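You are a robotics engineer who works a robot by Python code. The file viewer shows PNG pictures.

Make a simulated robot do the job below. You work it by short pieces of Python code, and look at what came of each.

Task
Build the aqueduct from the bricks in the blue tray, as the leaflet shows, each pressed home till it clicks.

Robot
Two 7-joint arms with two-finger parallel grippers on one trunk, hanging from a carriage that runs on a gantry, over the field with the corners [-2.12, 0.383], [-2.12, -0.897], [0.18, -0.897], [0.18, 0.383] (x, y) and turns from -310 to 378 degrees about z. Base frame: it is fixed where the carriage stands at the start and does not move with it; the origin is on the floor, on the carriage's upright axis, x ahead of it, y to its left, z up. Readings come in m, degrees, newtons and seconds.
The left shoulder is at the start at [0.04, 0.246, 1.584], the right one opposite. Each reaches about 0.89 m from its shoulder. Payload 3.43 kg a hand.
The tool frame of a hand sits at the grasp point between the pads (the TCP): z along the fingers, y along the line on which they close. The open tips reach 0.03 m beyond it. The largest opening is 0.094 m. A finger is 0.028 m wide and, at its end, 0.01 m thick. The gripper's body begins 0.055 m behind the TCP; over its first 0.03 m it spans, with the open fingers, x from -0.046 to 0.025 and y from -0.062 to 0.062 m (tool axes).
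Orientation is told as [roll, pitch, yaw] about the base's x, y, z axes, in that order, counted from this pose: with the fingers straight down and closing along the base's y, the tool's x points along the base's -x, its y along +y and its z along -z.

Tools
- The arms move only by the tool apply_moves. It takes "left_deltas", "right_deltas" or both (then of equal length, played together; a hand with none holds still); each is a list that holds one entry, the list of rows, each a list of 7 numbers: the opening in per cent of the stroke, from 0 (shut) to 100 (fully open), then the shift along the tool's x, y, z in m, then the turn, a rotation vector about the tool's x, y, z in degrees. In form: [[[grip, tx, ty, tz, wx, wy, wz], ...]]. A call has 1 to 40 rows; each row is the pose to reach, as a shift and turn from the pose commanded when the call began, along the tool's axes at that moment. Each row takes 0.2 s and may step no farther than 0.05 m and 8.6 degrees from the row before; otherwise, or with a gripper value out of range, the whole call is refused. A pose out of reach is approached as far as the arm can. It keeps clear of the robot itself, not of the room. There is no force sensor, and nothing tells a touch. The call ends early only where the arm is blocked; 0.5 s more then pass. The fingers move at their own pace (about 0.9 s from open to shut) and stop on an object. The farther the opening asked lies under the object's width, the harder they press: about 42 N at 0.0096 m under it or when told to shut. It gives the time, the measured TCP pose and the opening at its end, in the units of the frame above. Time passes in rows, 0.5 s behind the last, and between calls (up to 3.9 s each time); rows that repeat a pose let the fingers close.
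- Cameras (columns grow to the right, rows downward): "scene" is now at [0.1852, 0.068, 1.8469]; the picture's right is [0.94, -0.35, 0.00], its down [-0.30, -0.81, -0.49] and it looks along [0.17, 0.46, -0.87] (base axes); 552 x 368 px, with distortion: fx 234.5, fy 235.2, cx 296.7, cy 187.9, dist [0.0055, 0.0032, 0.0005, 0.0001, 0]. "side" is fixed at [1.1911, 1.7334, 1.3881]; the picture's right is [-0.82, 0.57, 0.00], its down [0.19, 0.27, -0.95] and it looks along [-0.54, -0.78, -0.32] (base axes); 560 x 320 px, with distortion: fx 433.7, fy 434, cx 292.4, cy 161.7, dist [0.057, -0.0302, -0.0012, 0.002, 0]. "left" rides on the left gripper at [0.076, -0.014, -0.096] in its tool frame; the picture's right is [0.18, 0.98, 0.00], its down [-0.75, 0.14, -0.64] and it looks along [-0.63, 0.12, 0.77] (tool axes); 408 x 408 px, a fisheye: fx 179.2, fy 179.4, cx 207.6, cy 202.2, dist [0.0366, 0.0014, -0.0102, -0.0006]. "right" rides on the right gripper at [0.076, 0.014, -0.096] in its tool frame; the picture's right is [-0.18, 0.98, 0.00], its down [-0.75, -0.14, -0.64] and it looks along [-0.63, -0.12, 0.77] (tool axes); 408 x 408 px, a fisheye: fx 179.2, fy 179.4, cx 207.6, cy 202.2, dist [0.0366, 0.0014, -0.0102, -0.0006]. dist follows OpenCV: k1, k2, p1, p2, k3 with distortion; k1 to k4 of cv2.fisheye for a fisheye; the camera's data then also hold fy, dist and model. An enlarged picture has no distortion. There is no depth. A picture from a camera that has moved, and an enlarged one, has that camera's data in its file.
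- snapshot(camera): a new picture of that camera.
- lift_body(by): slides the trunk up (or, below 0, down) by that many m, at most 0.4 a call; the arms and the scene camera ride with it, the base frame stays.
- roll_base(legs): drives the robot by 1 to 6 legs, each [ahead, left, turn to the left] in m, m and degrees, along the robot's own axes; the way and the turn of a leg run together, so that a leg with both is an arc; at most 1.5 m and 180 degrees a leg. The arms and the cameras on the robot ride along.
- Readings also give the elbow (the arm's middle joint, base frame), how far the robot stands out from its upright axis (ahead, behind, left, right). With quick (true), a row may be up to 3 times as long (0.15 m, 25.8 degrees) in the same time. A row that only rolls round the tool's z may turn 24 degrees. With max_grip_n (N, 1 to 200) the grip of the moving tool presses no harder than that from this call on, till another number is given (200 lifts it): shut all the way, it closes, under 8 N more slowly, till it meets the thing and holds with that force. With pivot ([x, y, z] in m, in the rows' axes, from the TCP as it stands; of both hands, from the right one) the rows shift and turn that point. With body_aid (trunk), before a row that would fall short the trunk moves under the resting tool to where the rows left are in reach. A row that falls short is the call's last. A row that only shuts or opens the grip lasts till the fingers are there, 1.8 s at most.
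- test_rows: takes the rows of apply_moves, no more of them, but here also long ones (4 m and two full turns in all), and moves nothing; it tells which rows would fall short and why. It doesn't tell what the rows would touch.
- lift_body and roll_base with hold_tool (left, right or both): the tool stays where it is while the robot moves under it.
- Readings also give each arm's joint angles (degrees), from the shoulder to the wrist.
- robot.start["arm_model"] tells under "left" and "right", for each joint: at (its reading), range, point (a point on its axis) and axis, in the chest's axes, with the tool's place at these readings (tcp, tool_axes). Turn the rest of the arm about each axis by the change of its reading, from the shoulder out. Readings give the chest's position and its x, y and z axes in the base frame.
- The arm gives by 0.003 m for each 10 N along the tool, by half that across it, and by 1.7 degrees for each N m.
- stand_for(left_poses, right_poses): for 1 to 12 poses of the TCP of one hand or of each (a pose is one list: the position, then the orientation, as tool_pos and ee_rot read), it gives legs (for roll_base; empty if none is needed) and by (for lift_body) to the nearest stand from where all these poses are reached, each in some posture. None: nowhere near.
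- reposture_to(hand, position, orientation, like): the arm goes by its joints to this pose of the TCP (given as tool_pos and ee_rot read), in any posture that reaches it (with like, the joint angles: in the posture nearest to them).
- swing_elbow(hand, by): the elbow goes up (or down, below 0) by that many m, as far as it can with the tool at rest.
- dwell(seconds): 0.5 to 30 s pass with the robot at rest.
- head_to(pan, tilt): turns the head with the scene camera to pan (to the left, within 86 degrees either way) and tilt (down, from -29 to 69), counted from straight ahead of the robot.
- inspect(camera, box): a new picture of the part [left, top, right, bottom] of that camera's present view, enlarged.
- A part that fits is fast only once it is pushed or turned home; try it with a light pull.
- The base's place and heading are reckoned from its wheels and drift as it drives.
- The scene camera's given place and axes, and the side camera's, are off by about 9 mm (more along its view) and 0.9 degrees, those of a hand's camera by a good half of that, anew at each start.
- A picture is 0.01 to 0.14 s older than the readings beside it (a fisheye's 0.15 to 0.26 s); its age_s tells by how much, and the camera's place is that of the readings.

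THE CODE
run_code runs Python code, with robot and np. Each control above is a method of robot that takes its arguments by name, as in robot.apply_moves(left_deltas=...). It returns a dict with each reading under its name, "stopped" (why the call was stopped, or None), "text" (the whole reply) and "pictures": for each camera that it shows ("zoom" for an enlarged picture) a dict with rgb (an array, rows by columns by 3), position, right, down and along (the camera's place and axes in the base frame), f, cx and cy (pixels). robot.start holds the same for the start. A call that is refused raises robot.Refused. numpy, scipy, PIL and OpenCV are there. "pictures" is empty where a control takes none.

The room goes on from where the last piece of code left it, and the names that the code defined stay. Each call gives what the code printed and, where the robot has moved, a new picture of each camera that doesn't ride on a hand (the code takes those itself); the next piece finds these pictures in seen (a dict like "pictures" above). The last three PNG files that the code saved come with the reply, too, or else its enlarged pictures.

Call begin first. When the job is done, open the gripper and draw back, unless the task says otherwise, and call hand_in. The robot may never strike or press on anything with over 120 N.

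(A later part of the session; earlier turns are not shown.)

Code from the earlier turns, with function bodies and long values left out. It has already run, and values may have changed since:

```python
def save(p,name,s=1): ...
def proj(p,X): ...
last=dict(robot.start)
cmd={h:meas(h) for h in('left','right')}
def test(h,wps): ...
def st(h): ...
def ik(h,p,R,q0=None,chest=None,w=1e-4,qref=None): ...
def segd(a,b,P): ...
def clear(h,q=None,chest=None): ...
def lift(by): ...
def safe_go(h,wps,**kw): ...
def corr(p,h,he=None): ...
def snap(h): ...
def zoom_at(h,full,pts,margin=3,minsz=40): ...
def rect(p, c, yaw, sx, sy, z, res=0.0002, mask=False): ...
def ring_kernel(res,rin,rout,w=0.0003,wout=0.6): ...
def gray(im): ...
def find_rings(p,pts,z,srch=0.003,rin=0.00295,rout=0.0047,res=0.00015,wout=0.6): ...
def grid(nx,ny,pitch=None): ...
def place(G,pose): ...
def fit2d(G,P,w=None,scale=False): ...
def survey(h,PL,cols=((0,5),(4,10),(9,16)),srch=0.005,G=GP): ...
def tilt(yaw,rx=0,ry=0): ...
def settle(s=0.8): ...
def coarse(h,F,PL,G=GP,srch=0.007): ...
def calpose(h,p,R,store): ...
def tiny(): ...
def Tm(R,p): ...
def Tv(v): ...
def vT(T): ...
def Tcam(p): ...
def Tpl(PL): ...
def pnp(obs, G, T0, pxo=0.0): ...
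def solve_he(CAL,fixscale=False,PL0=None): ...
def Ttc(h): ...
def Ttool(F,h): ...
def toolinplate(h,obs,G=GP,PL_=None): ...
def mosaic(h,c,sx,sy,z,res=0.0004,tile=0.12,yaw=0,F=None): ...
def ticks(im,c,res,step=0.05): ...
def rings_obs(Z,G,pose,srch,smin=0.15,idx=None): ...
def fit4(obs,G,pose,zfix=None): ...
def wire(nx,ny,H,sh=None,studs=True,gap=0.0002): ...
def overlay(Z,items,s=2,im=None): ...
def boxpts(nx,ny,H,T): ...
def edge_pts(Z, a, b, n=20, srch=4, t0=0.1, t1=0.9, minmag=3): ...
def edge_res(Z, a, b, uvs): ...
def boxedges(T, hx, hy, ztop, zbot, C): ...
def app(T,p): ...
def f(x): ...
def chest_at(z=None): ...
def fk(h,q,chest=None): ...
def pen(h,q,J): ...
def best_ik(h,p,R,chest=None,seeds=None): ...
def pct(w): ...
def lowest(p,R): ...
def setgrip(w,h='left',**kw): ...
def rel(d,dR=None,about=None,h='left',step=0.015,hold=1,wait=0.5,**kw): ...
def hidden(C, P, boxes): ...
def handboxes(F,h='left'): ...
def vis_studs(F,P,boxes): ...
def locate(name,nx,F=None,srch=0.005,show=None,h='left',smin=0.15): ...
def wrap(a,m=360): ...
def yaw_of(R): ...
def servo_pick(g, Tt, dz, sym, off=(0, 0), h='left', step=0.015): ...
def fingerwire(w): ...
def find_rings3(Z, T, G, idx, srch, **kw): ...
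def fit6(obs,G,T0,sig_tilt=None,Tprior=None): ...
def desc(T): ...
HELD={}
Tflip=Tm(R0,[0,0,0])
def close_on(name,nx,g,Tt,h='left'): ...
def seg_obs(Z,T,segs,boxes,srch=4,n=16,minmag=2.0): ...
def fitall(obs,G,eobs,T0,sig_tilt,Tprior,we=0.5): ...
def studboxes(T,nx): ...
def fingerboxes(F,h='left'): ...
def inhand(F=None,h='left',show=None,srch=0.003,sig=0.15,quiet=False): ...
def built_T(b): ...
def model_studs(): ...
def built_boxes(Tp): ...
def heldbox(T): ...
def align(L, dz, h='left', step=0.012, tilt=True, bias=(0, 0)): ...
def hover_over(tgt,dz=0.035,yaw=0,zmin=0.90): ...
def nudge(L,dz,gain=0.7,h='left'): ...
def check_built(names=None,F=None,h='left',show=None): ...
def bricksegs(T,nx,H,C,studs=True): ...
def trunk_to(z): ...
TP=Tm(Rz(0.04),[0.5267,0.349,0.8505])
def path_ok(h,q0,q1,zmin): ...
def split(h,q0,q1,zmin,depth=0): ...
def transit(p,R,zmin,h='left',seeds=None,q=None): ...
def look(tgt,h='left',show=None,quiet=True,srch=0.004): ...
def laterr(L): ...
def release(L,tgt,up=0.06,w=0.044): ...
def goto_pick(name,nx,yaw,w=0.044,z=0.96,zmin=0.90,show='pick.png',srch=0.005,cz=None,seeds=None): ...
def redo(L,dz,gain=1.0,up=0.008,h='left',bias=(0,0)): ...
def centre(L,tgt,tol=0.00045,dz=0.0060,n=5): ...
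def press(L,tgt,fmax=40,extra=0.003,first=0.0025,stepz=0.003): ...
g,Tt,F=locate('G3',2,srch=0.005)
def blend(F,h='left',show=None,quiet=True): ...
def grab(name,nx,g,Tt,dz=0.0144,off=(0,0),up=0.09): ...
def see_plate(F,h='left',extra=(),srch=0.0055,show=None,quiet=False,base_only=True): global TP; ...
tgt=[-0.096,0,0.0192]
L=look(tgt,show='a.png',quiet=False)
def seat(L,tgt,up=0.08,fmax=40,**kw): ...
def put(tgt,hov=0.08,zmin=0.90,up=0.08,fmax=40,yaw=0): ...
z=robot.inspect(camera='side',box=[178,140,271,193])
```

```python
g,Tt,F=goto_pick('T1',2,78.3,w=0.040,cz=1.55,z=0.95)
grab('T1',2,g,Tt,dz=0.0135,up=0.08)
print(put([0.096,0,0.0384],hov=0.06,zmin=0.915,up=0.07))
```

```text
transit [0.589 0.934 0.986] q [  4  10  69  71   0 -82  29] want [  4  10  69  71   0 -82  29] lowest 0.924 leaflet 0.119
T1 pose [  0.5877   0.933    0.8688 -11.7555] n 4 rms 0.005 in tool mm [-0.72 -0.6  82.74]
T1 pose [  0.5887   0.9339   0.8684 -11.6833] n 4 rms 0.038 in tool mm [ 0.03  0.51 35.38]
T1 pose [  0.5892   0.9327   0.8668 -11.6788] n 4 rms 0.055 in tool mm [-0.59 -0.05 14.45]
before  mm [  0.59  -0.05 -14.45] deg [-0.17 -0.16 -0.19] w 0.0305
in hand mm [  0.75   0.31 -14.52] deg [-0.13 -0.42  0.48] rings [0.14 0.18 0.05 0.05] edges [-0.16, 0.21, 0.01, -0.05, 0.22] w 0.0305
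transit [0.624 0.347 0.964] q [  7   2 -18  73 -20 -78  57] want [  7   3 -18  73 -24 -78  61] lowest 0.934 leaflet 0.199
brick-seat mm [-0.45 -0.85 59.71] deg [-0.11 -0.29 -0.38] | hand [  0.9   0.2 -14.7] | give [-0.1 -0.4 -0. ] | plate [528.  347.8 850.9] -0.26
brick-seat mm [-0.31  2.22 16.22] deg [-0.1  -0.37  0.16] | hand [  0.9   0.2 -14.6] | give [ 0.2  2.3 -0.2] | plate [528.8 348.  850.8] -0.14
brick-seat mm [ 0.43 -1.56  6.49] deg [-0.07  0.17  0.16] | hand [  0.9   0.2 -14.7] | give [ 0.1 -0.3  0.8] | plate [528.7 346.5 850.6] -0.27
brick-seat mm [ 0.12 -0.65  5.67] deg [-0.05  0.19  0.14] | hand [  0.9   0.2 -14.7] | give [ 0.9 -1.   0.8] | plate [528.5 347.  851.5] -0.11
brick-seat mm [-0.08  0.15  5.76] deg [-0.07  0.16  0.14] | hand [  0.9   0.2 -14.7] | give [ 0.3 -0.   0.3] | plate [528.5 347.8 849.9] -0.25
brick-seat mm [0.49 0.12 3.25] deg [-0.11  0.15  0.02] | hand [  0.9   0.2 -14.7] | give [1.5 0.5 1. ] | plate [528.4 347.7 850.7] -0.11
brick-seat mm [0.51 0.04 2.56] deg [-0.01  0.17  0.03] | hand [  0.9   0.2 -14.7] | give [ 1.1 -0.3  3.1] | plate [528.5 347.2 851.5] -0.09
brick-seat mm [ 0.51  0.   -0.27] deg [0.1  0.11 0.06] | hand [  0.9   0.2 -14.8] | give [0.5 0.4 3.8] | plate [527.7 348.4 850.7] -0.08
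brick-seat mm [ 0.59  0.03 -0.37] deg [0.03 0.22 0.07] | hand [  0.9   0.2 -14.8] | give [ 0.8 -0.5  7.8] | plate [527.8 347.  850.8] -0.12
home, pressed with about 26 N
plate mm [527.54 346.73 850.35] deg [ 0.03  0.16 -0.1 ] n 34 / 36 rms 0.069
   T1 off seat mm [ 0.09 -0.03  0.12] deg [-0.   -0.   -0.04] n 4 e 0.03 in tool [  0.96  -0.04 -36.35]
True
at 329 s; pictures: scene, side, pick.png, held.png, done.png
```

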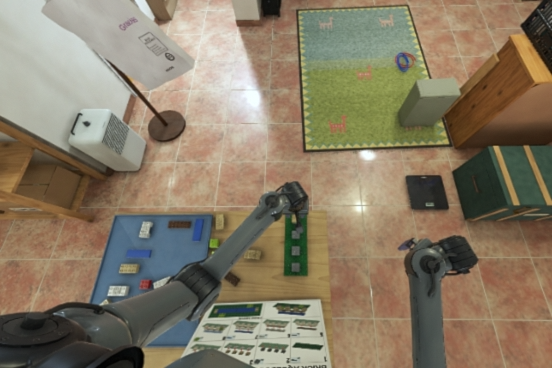

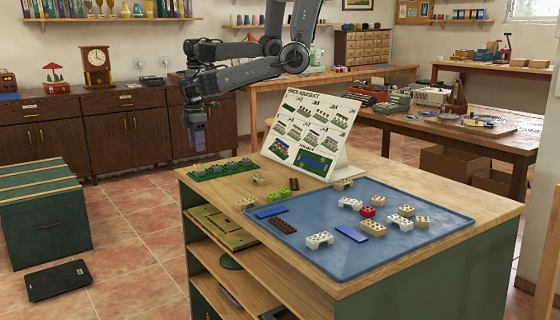

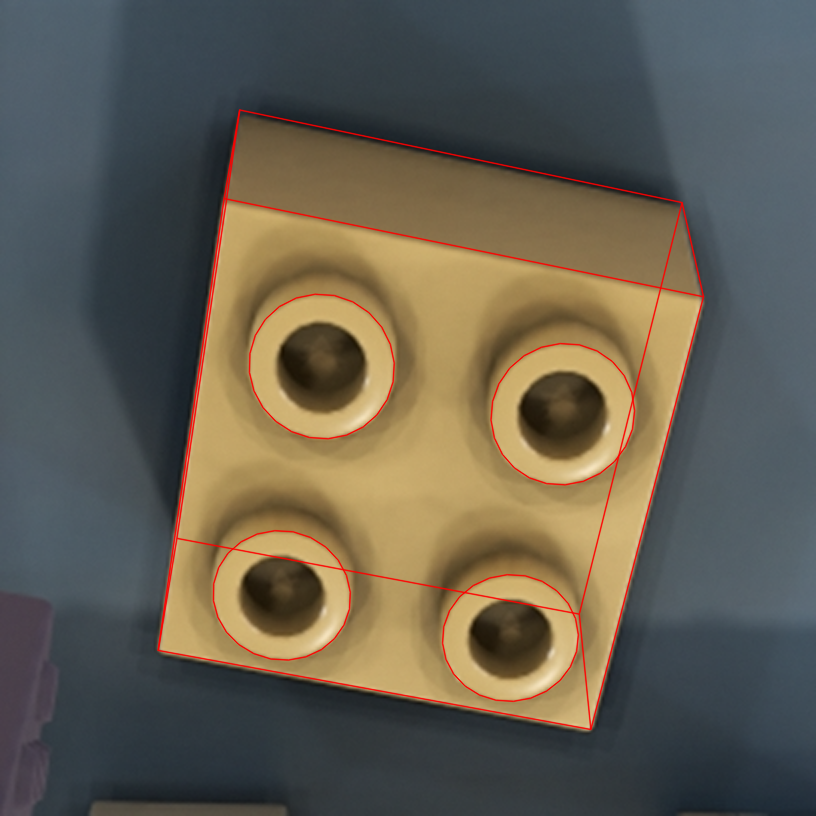

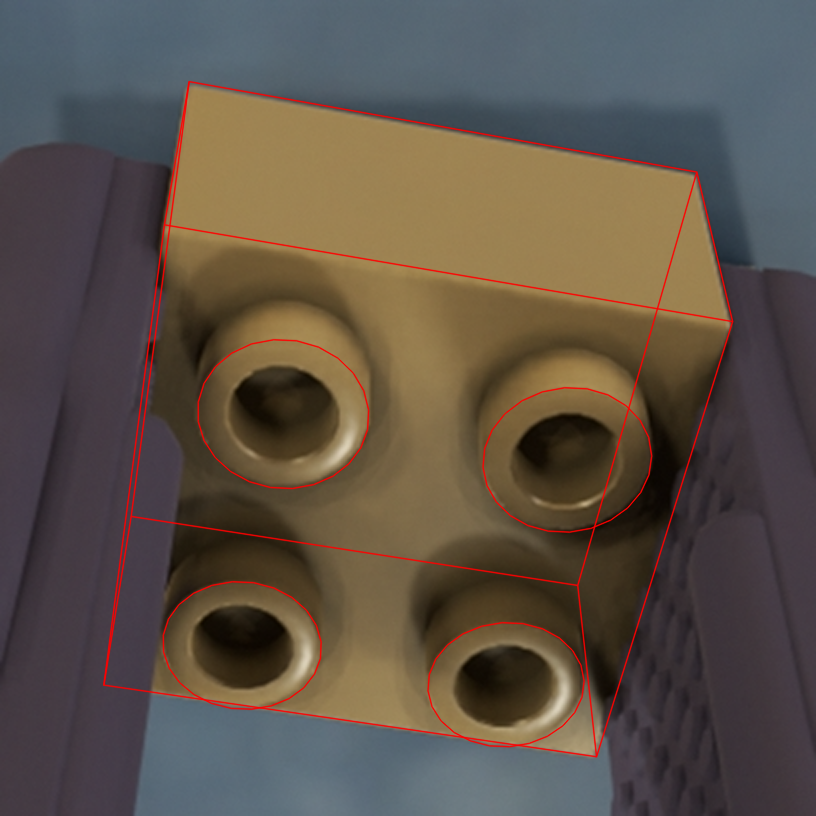

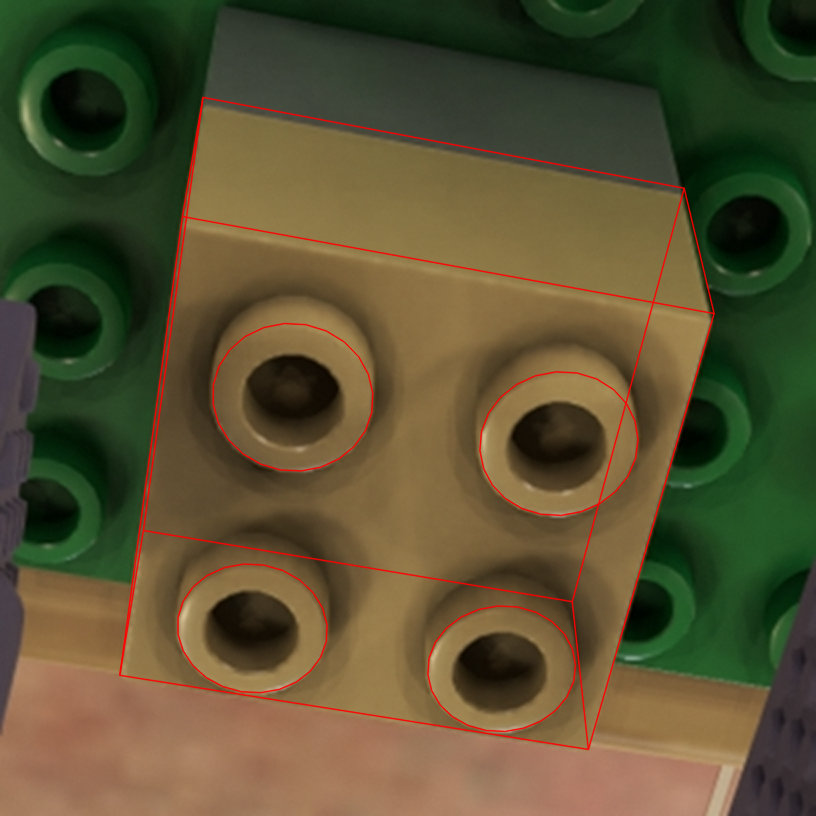

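```python
XB=0.00028
def blend(F,h='left',show=None,quiet=True):
    T=inhand(F,h,show=show,quiet=quiet,srch=0.003)[0].copy()
    T[:3,3]+=Ttool(F,h)[:3,0]*(XB if HELD['nx']==2 else 0.00015)
    return T
g,Tt,F=goto_pick('T3',2,91.5,w=0.040,cz=1.55,z=0.95)
grab('T3',2,g,Tt,dz=0.0135,up=0.08)
print(put([0.032,0,0.0384],hov=0.06,zmin=0.915,up=0.07))
```

```text
transit [0.279 0.997 0.988] q [  0   3 113  80   7 -83  -8] want [  0   3 112  81  10 -83 -10] lowest 0.943 leaflet 0.142
T3 pose [0.2788 0.997  0.8669 1.5396] n 4 rms 0.004 in tool mm [-1.48 -0.18 83.23]
T3 pose [0.2788 0.9959 0.8688 1.5807] n 4 rms 0.044 in tool mm [ 0.69  0.63 35.93]
T3 pose [0.2792 0.9981 0.8683 1.4589] n 4 rms 0.052 in tool mm [-0.28  0.5  14.21]
before  mm [  0.28   0.5  -14.21] deg [ 0.03  0.14 -0.34] w 0.0303
in hand mm [  0.73   0.17 -13.72] deg [ 0.02 -0.09  0.84] rings [0.34 0.33 0.02 0.01] edges [-0.14, 0.04, 0.01, -0.19, 0.1] w 0.0303
transit [0.559 0.346 0.962] q [ -2   2 -23  83  -7 -80  50] want [ -2   3 -23  82 -12 -79  55] lowest 0.932 leaflet 0.142
brick-seat mm [-0.97 -1.31 59.6 ] deg [ 0.19 -0.19 -0.27] | hand [  0.8   0.2 -13.9] | give [-0.4 -0.6  0.2] | plate [526.5 347.  851.2] -0.09
brick-seat mm [ 0.29 -0.32 15.64] deg [-0.26 -0.13  0.18] | hand [  0.8   0.2 -13.9] | give [ 0.7 -0.3 -0.7] | plate [528.  348.4 849.9] -0.14
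brick-seat mm [0.07 0.19 6.4 ] deg [-0.23 -0.06  0.17] | hand [  0.8   0.2 -13.9] | give [ 0.7 -0.1  0.5] | plate [527.2 347.8 851.5] -0.11
brick-seat mm [ 1.28 -0.25  3.74] deg [-0.23  0.14  0.08] | hand [  0.8   0.2 -13.9] | give [ 2.4 -0.8  2. ] | plate [527.8 347.7 851. ] -0.14
brick-seat mm [ 1.33 -0.29  3.72] deg [-0.22  0.22  0.06] | hand [  0.8   0.2 -13.9] | give [ 2.4 -0.8  5. ] | plate [527.9 347.7 851. ] -0.14
brick-seat mm [ 1.61 -0.41  3.5 ] deg [-0.14  0.6  -0.17] | hand [  0.8   0.2 -13.9] | give [ 2.5 -1.   7.7] | plate [527.2 347.7 850.7] -0.07
brick-seat mm [ 1.74 -0.45  3.51] deg [-0.16  0.83 -0.3 ] | hand [  0.8   0.2 -13.8] | give [ 2.8 -1.5  9.6] | plate [528.6 347.1 850.3] -0.04
brick-seat mm [ 1.76 -0.47  3.56] deg [-0.17  0.81 -0.37] | hand [  0.8   0.2 -13.7] | give [ 3.  -1.6 12.6] | plate [528.7 347.  850.3] -0.04
not home at 42 N
brick-seat mm [ 0.4  -0.3   6.93] deg [-0.2   0.18 -0.25] | hand [  0.8   0.2 -13.7] | give [ 1.8 -1.1  0.5] | plate [528.5 347.3 851.3] -0.14
brick-seat mm [-0.57  0.5   5.64] deg [-0.23  0.16 -0.26] | hand [  0.8   0.2 -13.8] | give [ 0.8 -0.5  0. ] | plate [528.4 348.1 850.9] -0.06
brick-seat mm [ 0.22 -0.38  6.18] deg [-0.17  0.2  -0.25] | hand [  0.8   0.2 -13.7] | give [ 1.  -0.7  0.6] | plate [527.9 347.4 851. ] -0.1
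brick-seat mm [-0.35  0.38  4.94] deg [-0.22  0.19 -0.25] | hand [  0.8   0.2 -13.8] | give [ 1.2 -0.2 -1. ] | plate [528.9 347.2 850.3] -0.13
brick-seat mm [0.71 0.57 5.79] deg [-0.14  0.2   0.24] | hand [  0.8   0.2 -13.7] | give [ 1.3  0.  -0.6] | plate [528.  347.7 851.5] -0.16
brick-seat mm [-0.6   0.17  6.91] deg [-0.18  0.18  0.21] | hand [  0.8   0.2 -13.7] | give [-0.5 -0.6 -0.1] | plate [527.2 347.1 850.6] -0.04
brick-seat mm [ 0.2  -0.06  2.93] deg [-0.16  0.19  0.16] | hand [  0.8   0.2 -13.8] | give [-0.  -0.1  0.9] | plate [526.5 347.9 851.2] -0.09
brick-seat mm [ 0.26 -0.07  1.53] deg [-0.14  0.22  0.14] | hand [  0.8   0.2 -13.8] | give [ 1.4 -0.6  1.8] | plate [527.6 346.8 850.5] -0.12
brick-seat mm [ 0.26 -0.16 -0.48] deg [0.01 0.2  0.16] | hand [  0.9   0.2 -13.8] | give [ 1.1 -0.9  2.6] | plate [526.7 347.4 850.1] -0.07
brick-seat mm [ 0.34 -0.09 -0.59] deg [-0.11  0.38  0.16] | hand [  0.9   0.2 -13.8] | give [ 1.9 -0.4  8. ] | plate [528.1 348.4 850.6] -0.11
home, pressed with about 27 N
plate mm [527.18 347.38 849.81] deg [ 0.02  0.03 -0.04] n 31 / 38 rms 0.056
   T3 off seat mm [ 0.02 -0.16  0.03] deg [-0.   -0.    0.08] n 4 e 0.06 in tool [  0.77   0.15 -33.43]
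True
at 385 s; pictures: scene, side, pick.png, held.png, done.png
```

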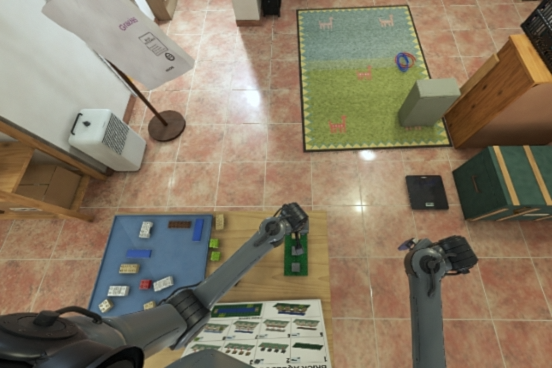

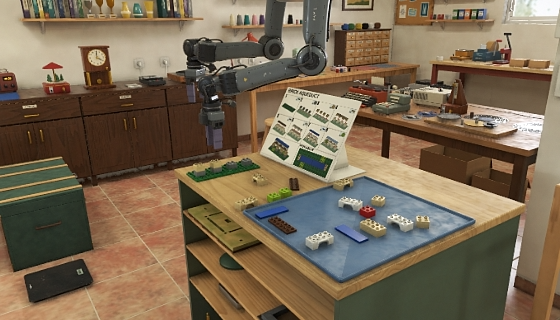

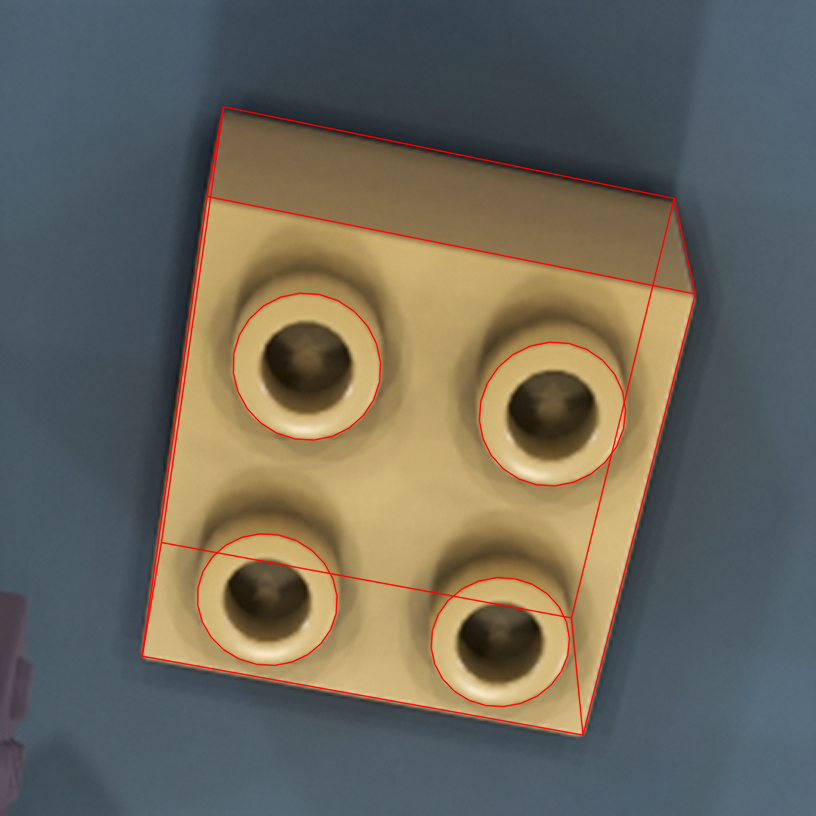

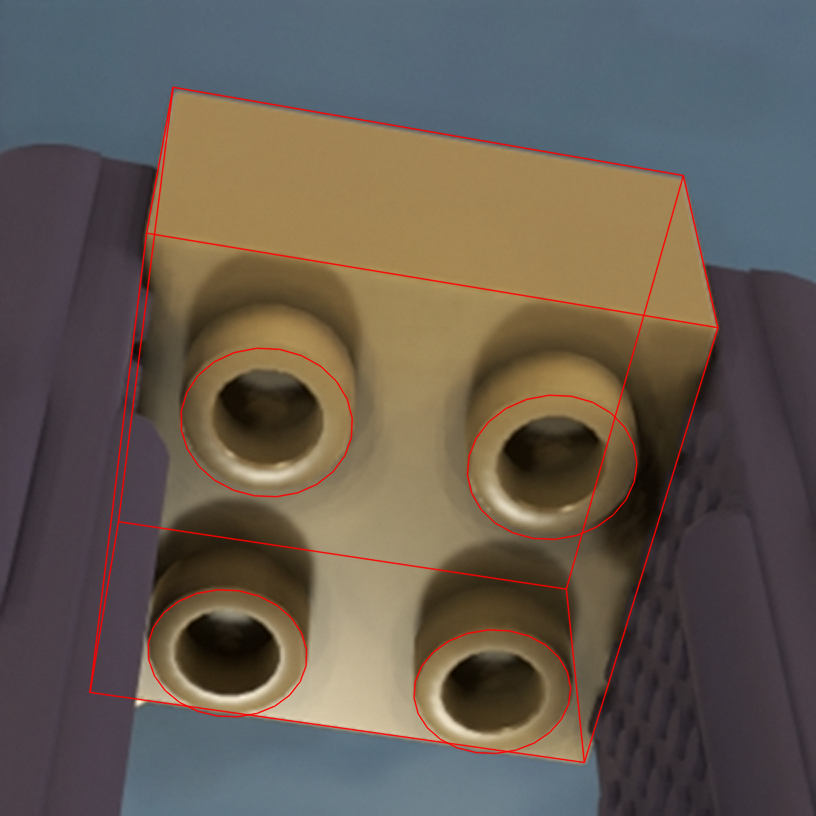

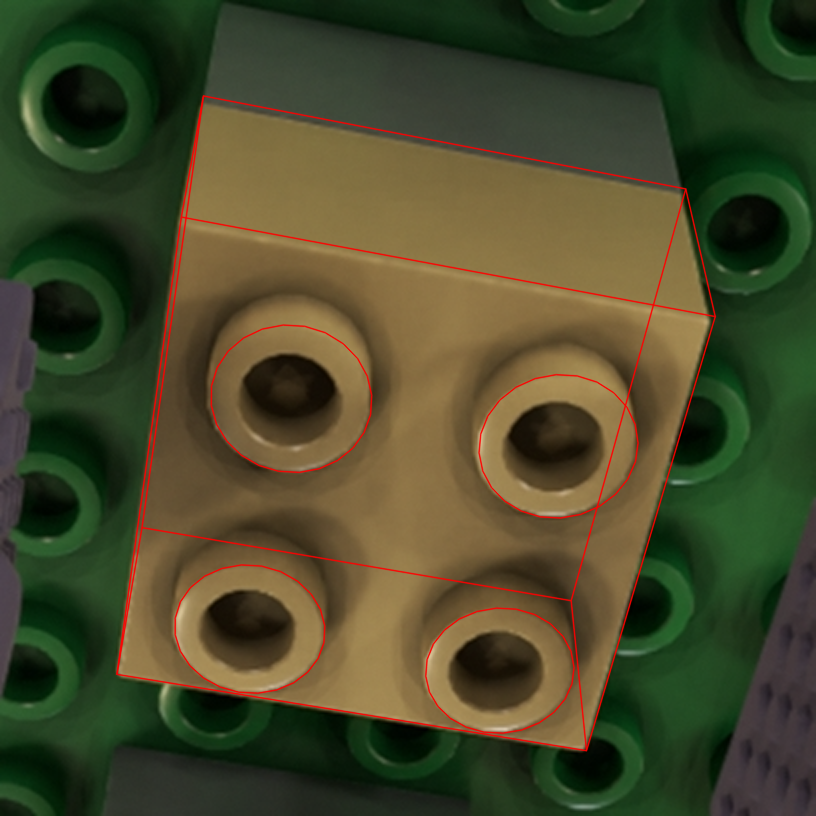

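```python
def seat(L,tgt,up=0.08,fmax=40,fend=26,stepz=0.003,dorel=True,**kw):
    h='left'
    if L['E'][2,3]>0.02: align(L,0.016,tilt=True);L=look(tgt)
    redo(L,0.0075,gain=0.8);L=look(tgt)
    if laterr(L)>0.001: redo(L,0.0075,gain=0.6);L=look(tgt)
    z0=cmd[h][0][2]-L['E'][2,3];g0=L['give'][2];ok=False
    force=lambda L:(L['E'][2,3]-(cmd[h][0][2]-z0))/0.0003
    for k in range(8):
        # come down to a light touch, 2.3 mm over the seat as commanded
        redo(L,L['E'][2,3]+(z0+0.0023-cmd[h][0][2]),gain=0.55,up=0.009);L=look(tgt)
        if laterr(L)>0.00065 or L['E'][2,3]>0.0040: print('   not in the lead-in');continue
        while L['E'][2,3]>0.0006 and laterr(L)<0.0009 and force(L)+stepz/0.0003<fmax+5:
            rel([0,0,-stepz],step=0.002);L=look(tgt)
        if L['E'][2,3]<=0.0006: ok=True;break
        print('   not home at %.0f N'%force(L))
        if laterr(L)<0.0006 and L['E'][2,3]<0.003: break
    if not ok: globals()['LL']=L;globals()['Z0']=z0;return False
    rel([0,0,-max(0.002,(fend-force(L))*0.0003)],step=0.002);L=look(tgt);print('home, pressed with about %.0f N'%force(L))
    L['give'][2]=force(L)*0.0003;globals()['LL']=L;globals()['Z0']=z0
    if dorel: release(L,tgt,up=up,**kw)
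    return True
g,Tt,F=goto_pick('T2',2,134,w=0.040,cz=1.52,z=0.95)
grab('T2',2,g,Tt,dz=0.0135,up=0.08)
print(put([-0.032,0,0.0384],hov=0.06,zmin=0.915,up=0.07))
```

```text
transit [0.297 1.068 1.018] q [ -5  13 111  71   4 -85  40] want [ -5  13 111  71   0 -85  44] lowest 0.926 leaflet 0.154
T2 pose [ 0.2977  1.0688  0.8679 43.9692] n 4 rms 0.006 in tool mm [-0.24 -0.98 82.91]
T2 pose [ 0.2975  1.0674  0.8682 43.917 ] n 4 rms 0.033 in tool mm [ 0.32 -1.1  35.59]
T2 pose [ 0.2983  1.0681  0.8659 44.0602] n 4 rms 0.037 in tool mm [-0.66  0.3  14.66]
before  mm [  0.66   0.3  -14.66] deg [ 0.13  0.04 -0.16] w 0.0302
in hand mm [  1.03   0.14 -14.81] deg [ 0.11 -0.13  0.17] rings [0.1  0.08 0.05 0.05] edges [-0.15, 0.24, 0.01, -0.12, 0.12] w 0.0302
transit [0.494 0.347 0.963] q [ -9   5 -31  90   0 -80  52] want [ -9   5 -31  90   0 -79  51] lowest 0.922 leaflet 0.135
brick-seat mm [-0.64 -0.84 59.71] deg [ 0.15 -0.01  0.13] | hand [  1.    0.2 -14.6] | give [-0.6 -0.5  0.2] | plate [526.8 348.4 850.3] -0.01
brick-seat mm [-0.89 -0.59 15.96] deg [ 0.21 -0.22  0.14] | hand [  1.    0.2 -14.6] | give [-1.4 -2.6  0.7] | plate [526.5 346.2 850.5] -0.04
brick-seat mm [ 0.25 -0.35  7.16] deg [ 0.18 -0.18  0.15] | hand [  1.    0.1 -14.6] | give [-0.8 -2.1  0.3] | plate [527.  347.4 850.8] -0.13
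brick-seat mm [-0.07 -0.18  3.31] deg [ 0.22 -0.19 -0.23] | hand [  1.    0.1 -14.6] | give [-0.2 -2.3  0.4] | plate [528.  346.4 849.9] -0.22
brick-seat mm [ 0.03 -0.14  2.89] deg [ 0.1  -0.13 -0.25] | hand [  1.    0.1 -14.6] | give [-0.2 -2.2  3. ] | plate [527.9 346.5 849.9] -0.2
brick-seat mm [ 0.06 -0.11  0.02] deg [ 0.07 -0.17 -0.24] | hand [  1.1   0.1 -14.6] | give [-0.6 -2.3  3.7] | plate [528.1 346.9 850.4] -0.2
brick-seat mm [ 0.06 -0.13 -0.05] deg [ 0.1  -0.15 -0.24] | hand [  1.1   0.2 -14.6] | give [-0.6 -2.4  7.8] | plate [528.2 346.9 850.4] -0.2
home, pressed with about 26 N
plate mm [528.18 348.41 850.51] deg [ 0.07  0.02 -0.22] n 31 / 32 rms 0.049
   T2 off seat mm [ 0.28 -0.1  -0.07] deg [-0.   -0.   -0.33] n 4 e 0.04 in tool [  1.34   0.06 -34.88]
True
at 422 s; pictures: scene, side, pick.png, held.png, done.png
```

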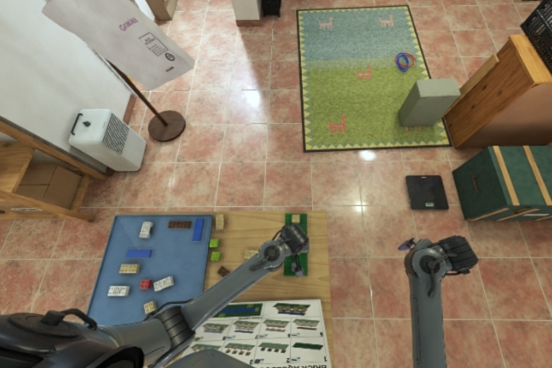

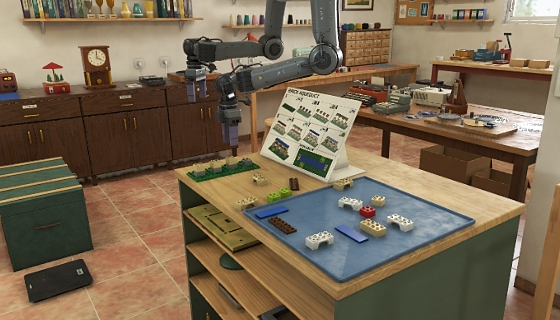

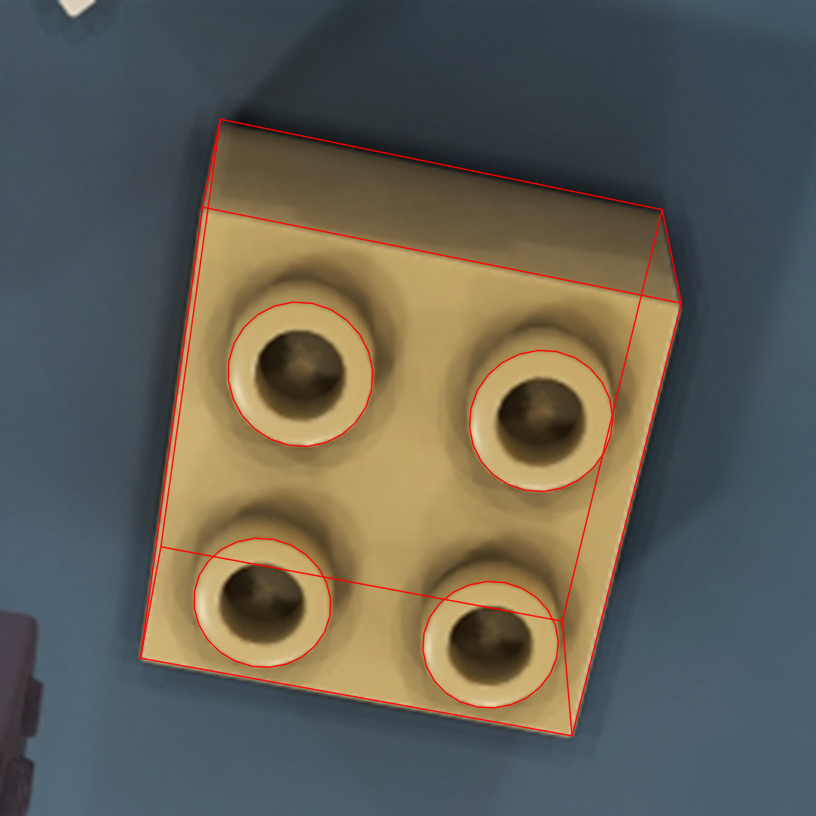

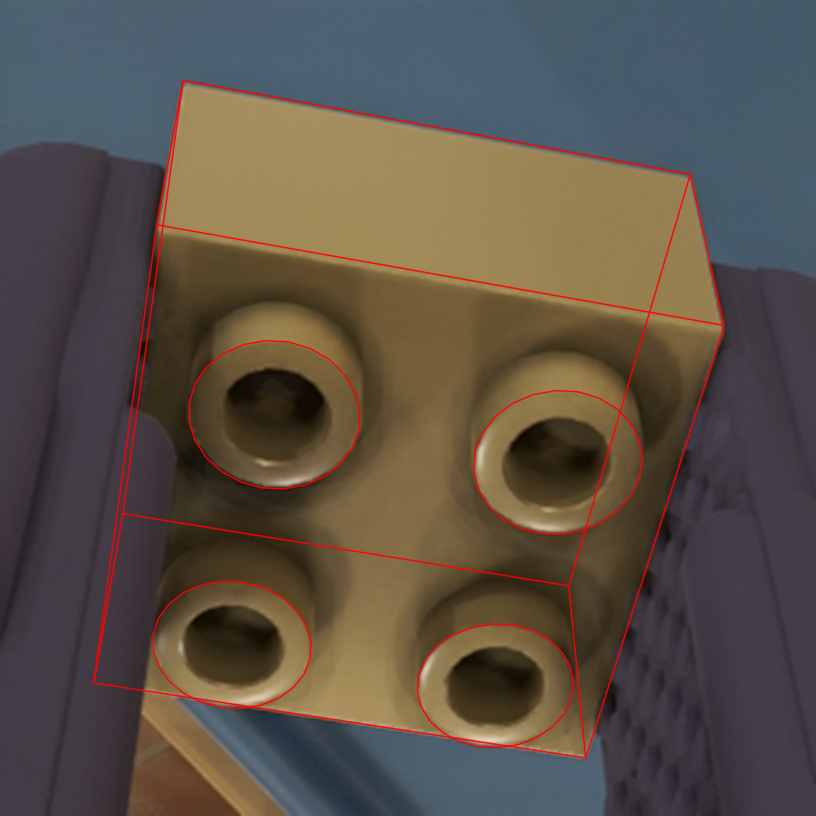

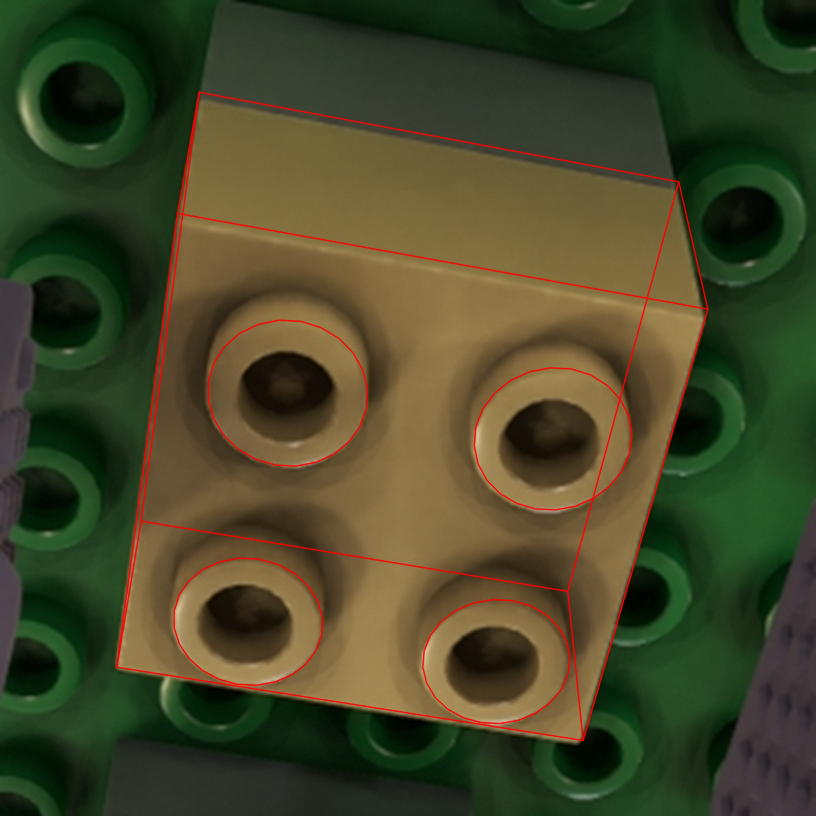

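```python
g,Tt,F=goto_pick('T4',2,23.2,w=0.040,cz=1.59,z=0.96)
grab('T4',2,g,Tt,dz=0.0135,up=0.09)
print(put([-0.096,0,0.0384],hov=0.06,zmin=0.915,up=0.07))
z=robot.inspect(camera='side',box=[178,140,271,193]);save(z['pictures']['zoom'],'z1.png',2)
```

```text
transit [0.464 0.608 0.971] q [-35   0  16 108 -29 -71  46] want [-35   1  16 107 -31 -71  49] lowest 0.931 leaflet 0.113
transit [0.292 0.9   0.96 ] q [-48   4  56  86 -56 -40  44] want [-47   3  57  86 -56 -40  43] lowest 0.905 leaflet 0.091
T4 pose [ 0.2915  0.8997  0.868  23.1856] n 4 rms 0.003 in tool mm [-0.45  0.84 92.46]
T4 pose [ 0.2923  0.9     0.8681 23.0179] n 4 rms 0.036 in tool mm [-0.32 -0.37 36.9 ]
T4 pose [ 0.2914  0.9006  0.8673 23.0379] n 4 rms 0.044 in tool mm [ 0.76  0.36 13.49]
before  mm [ -0.76   0.36 -13.49] deg [-0.05 -0.1   0.  ] w 0.0305
in hand mm [ -0.53   0.19 -13.23] deg [-0.   -0.35  0.63] rings [0.16 0.09 0.09 0.19] edges [-0.11, 0.23, 0.04, -0.04, 0.03] w 0.0305
transit [0.394 0.76  0.976] q [-44   2  39 104 -54 -56  56] want [-44   2  39 104 -54 -56  56] lowest 0.935 leaflet 0.107
transit [0.455 0.594 0.971] q [-37   5  11 108 -31 -70  55] want [-36   5  11 108 -31 -70  55] lowest 0.936 leaflet 0.108
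transit [0.433 0.348 0.962] q [-13  10 -40  94   1 -78  59] want [-12  10 -40  95   1 -78  60] lowest 0.930 leaflet 0.115
brick-seat mm [-0.56 -0.89 58.29] deg [ 0.02 -0.42 -0.32] | hand [ -0.5   0.2 -14.7] | give [-0.7  0.7 -0.3] | plate [527.4 349.8 850.9] -0.28
brick-seat mm [ 0.12  1.16 14.9 ] deg [ 0.08  0.04 -0.07] | hand [ -0.5   0.1 -14.8] | give [-0.8  1.3 -2.1] | plate [527.6 348.3 850.5] -0.19
brick-seat mm [ 0.56 -0.95  8.8 ] deg [ 0.03  0.06 -0.07] | hand [ -0.5   0.1 -14.8] | give [-0.3 -0.4 -0.6] | plate [528.  347.4 851.2] -0.24
brick-seat mm [0.16 0.02 7.47] deg [ 0.04  0.19 -0.08] | hand [ -0.5   0.1 -14.8] | give [-1.1  0.9 -0.4] | plate [527.  348.3 850.2] -0.24
brick-seat mm [ 0.08 -0.08  3.17] deg [ 0.1   0.07 -0.03] | hand [ -0.5   0.1 -14.8] | give [-0.6  0.8  0.6] | plate [527.7 348.6 852. ] -0.21
brick-seat mm [ 0.09 -0.11  1.33] deg [0.18 0.12 0.01] | hand [ -0.5   0.1 -14.8] | give [-0.2  0.   1.1] | plate [528.3 348.  851.3] -0.31
brick-seat mm [ 0.12 -0.06  0.15] deg [0.1  0.16 0.01] | hand [ -0.5   0.2 -14.8] | give [ 0.2 -0.2  3.1] | plate [528.3 347.4 850.9] -0.2
brick-seat mm [ 0.08 -0.05  0.12] deg [0.09 0.1  0.01] | hand [ -0.5   0.2 -14.8] | give [ 0.2 -0.3  7. ] | plate [528.4 347.4 850.8] -0.2
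home, pressed with about 26 N
plate mm [528.82 349.17 852.1 ] deg [-0.12 -0.08  0.08] n 12 / 12 rms 0.034
   T4 off seat mm [ 0.26 -0.01  0.18] deg [-0.   -0.   -0.24] n 4 e 0.04 in tool [  1.19   0.4  -35.32]
True
at 457 s; pictures: scene, side, held.png, done.png, z1.png
```

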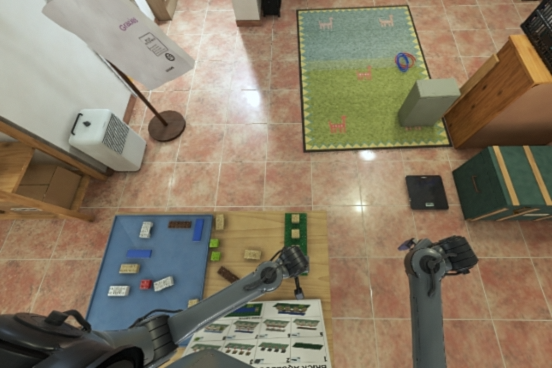

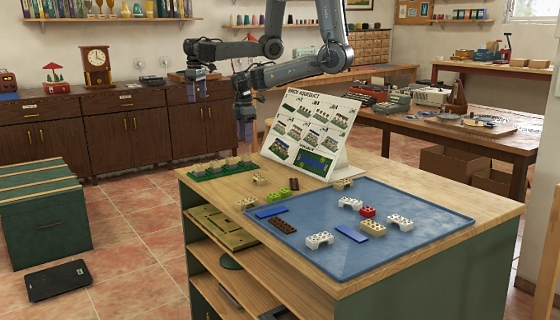

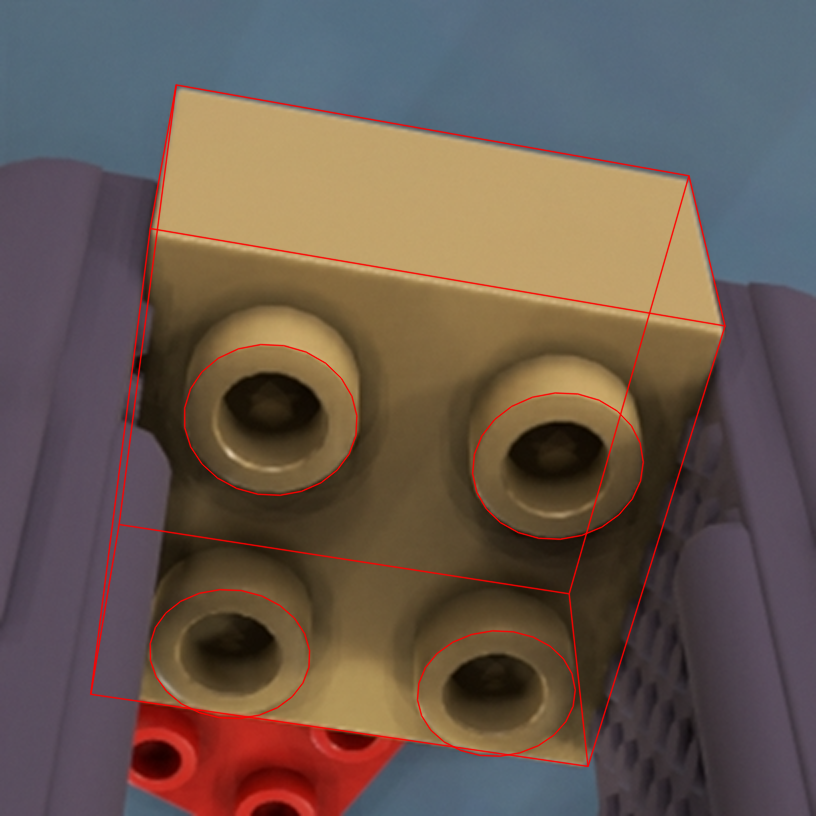

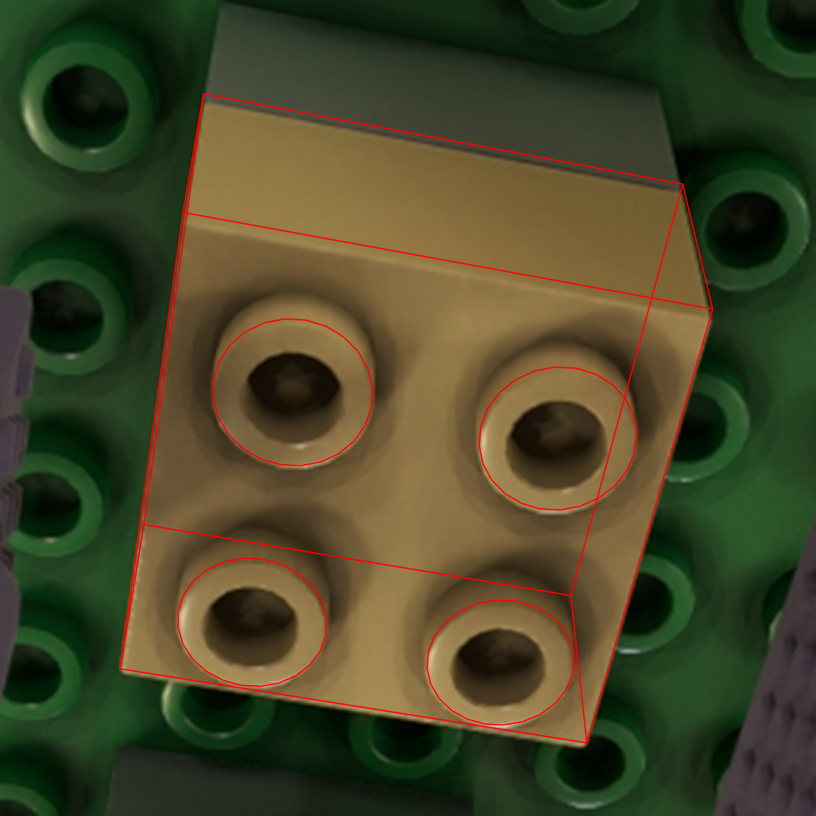

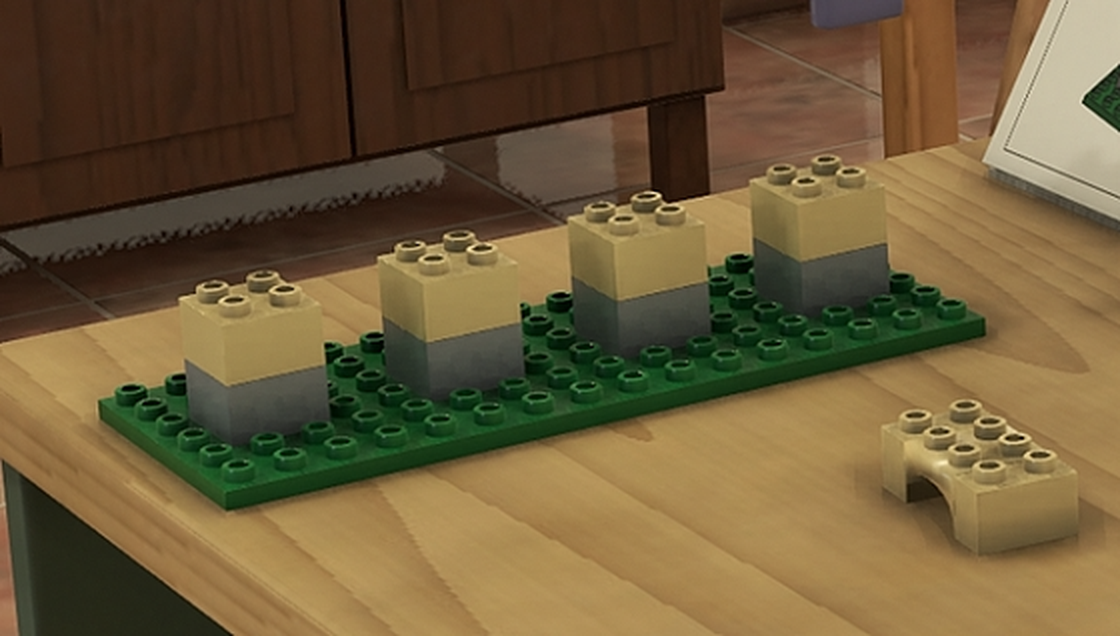

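```python
g,Tt,F=goto_pick('A1',4,85.3,w=0.044,cz=1.59,z=0.97,zmin=0.915)
grab('A1',4,g,Tt,dz=0.0142,up=0.11)
inhand(sig=3)
tgt=[0.064,0,0.0576]
hover_over(tgt,0.05,zmin=0.93)
L=look(tgt,show='a.png',quiet=False)
```

```text
transit [0.482 0.525 0.97 ] q [-30   3  -1 105  -9 -75 117] want [-30   4  -1 105 -11 -75 119] lowest 0.939 leaflet 0.114
A1 pose [ 0.4814  0.5254  0.8631 85.2391] n 8 rms 0.009 in tool mm [ -0.12   0.3  106.56]
A1 pose [ 0.4811  0.5237  0.8647 85.3154] n 8 rms 0.025 in tool mm [ 0.43 -0.2  36.64]
A1 pose [ 0.4813  0.5254  0.8645 85.4358] n 8 rms 0.033 in tool mm [-0.74  0.3  15.27]
before  mm [  0.74   0.3  -15.27] deg [-0.03 -0.19 -0.12] w 0.0307
in hand mm [  0.52   0.2  -15.45] deg [ 0.08 -0.57  1.02] rings [0.09 0.08 0.03 0.1  0.11 0.08 0.01 0.04] edges [-0.1, 0.02, 0.18, 0.01, 0.07, -0.04, -0.02] w 0.0307
in hand mm [  0.52   0.2  -15.44] deg [ 0.16 -0.64  1.04] rings [0.06 0.07 0.03 0.09 0.13 0.08 0.01 0.05] edges [-0.06, 0.01, 0.2, -0.01, 0.09, -0.06, -0.01] w 0.0307
transit [0.592 0.349 0.975] q [  2   2 -19  80 -17 -81  55] want [  2   3 -19  80 -19 -81  57] lowest 0.939 leaflet 0.114
in hand mm [  0.41   0.15 -15.34] deg [-0.14 -0.44  1.01] rings [0.07 0.08 0.14 0.06 0.08 0.09 0.04 0.04] edges [-0.17, -0.15, 0.29, 0.08, -0.13, -0.03, 0.05] w 0.0307
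plate mm [528.19 348.55 850.02] deg [0.   0.05 0.03] n 34 / 37 rms 0.046
brick-seat mm [-1.3   0.15 51.29] deg [-0.05 -0.46 -0.06] | hand [  0.4   0.2 -15.3] | give [-0.4 -0.5 -0.4] | plate [528.2 348.5 850. ] 0.03
at 470 s; pictures: scene, side, held.png, a.png, p_a.png
```

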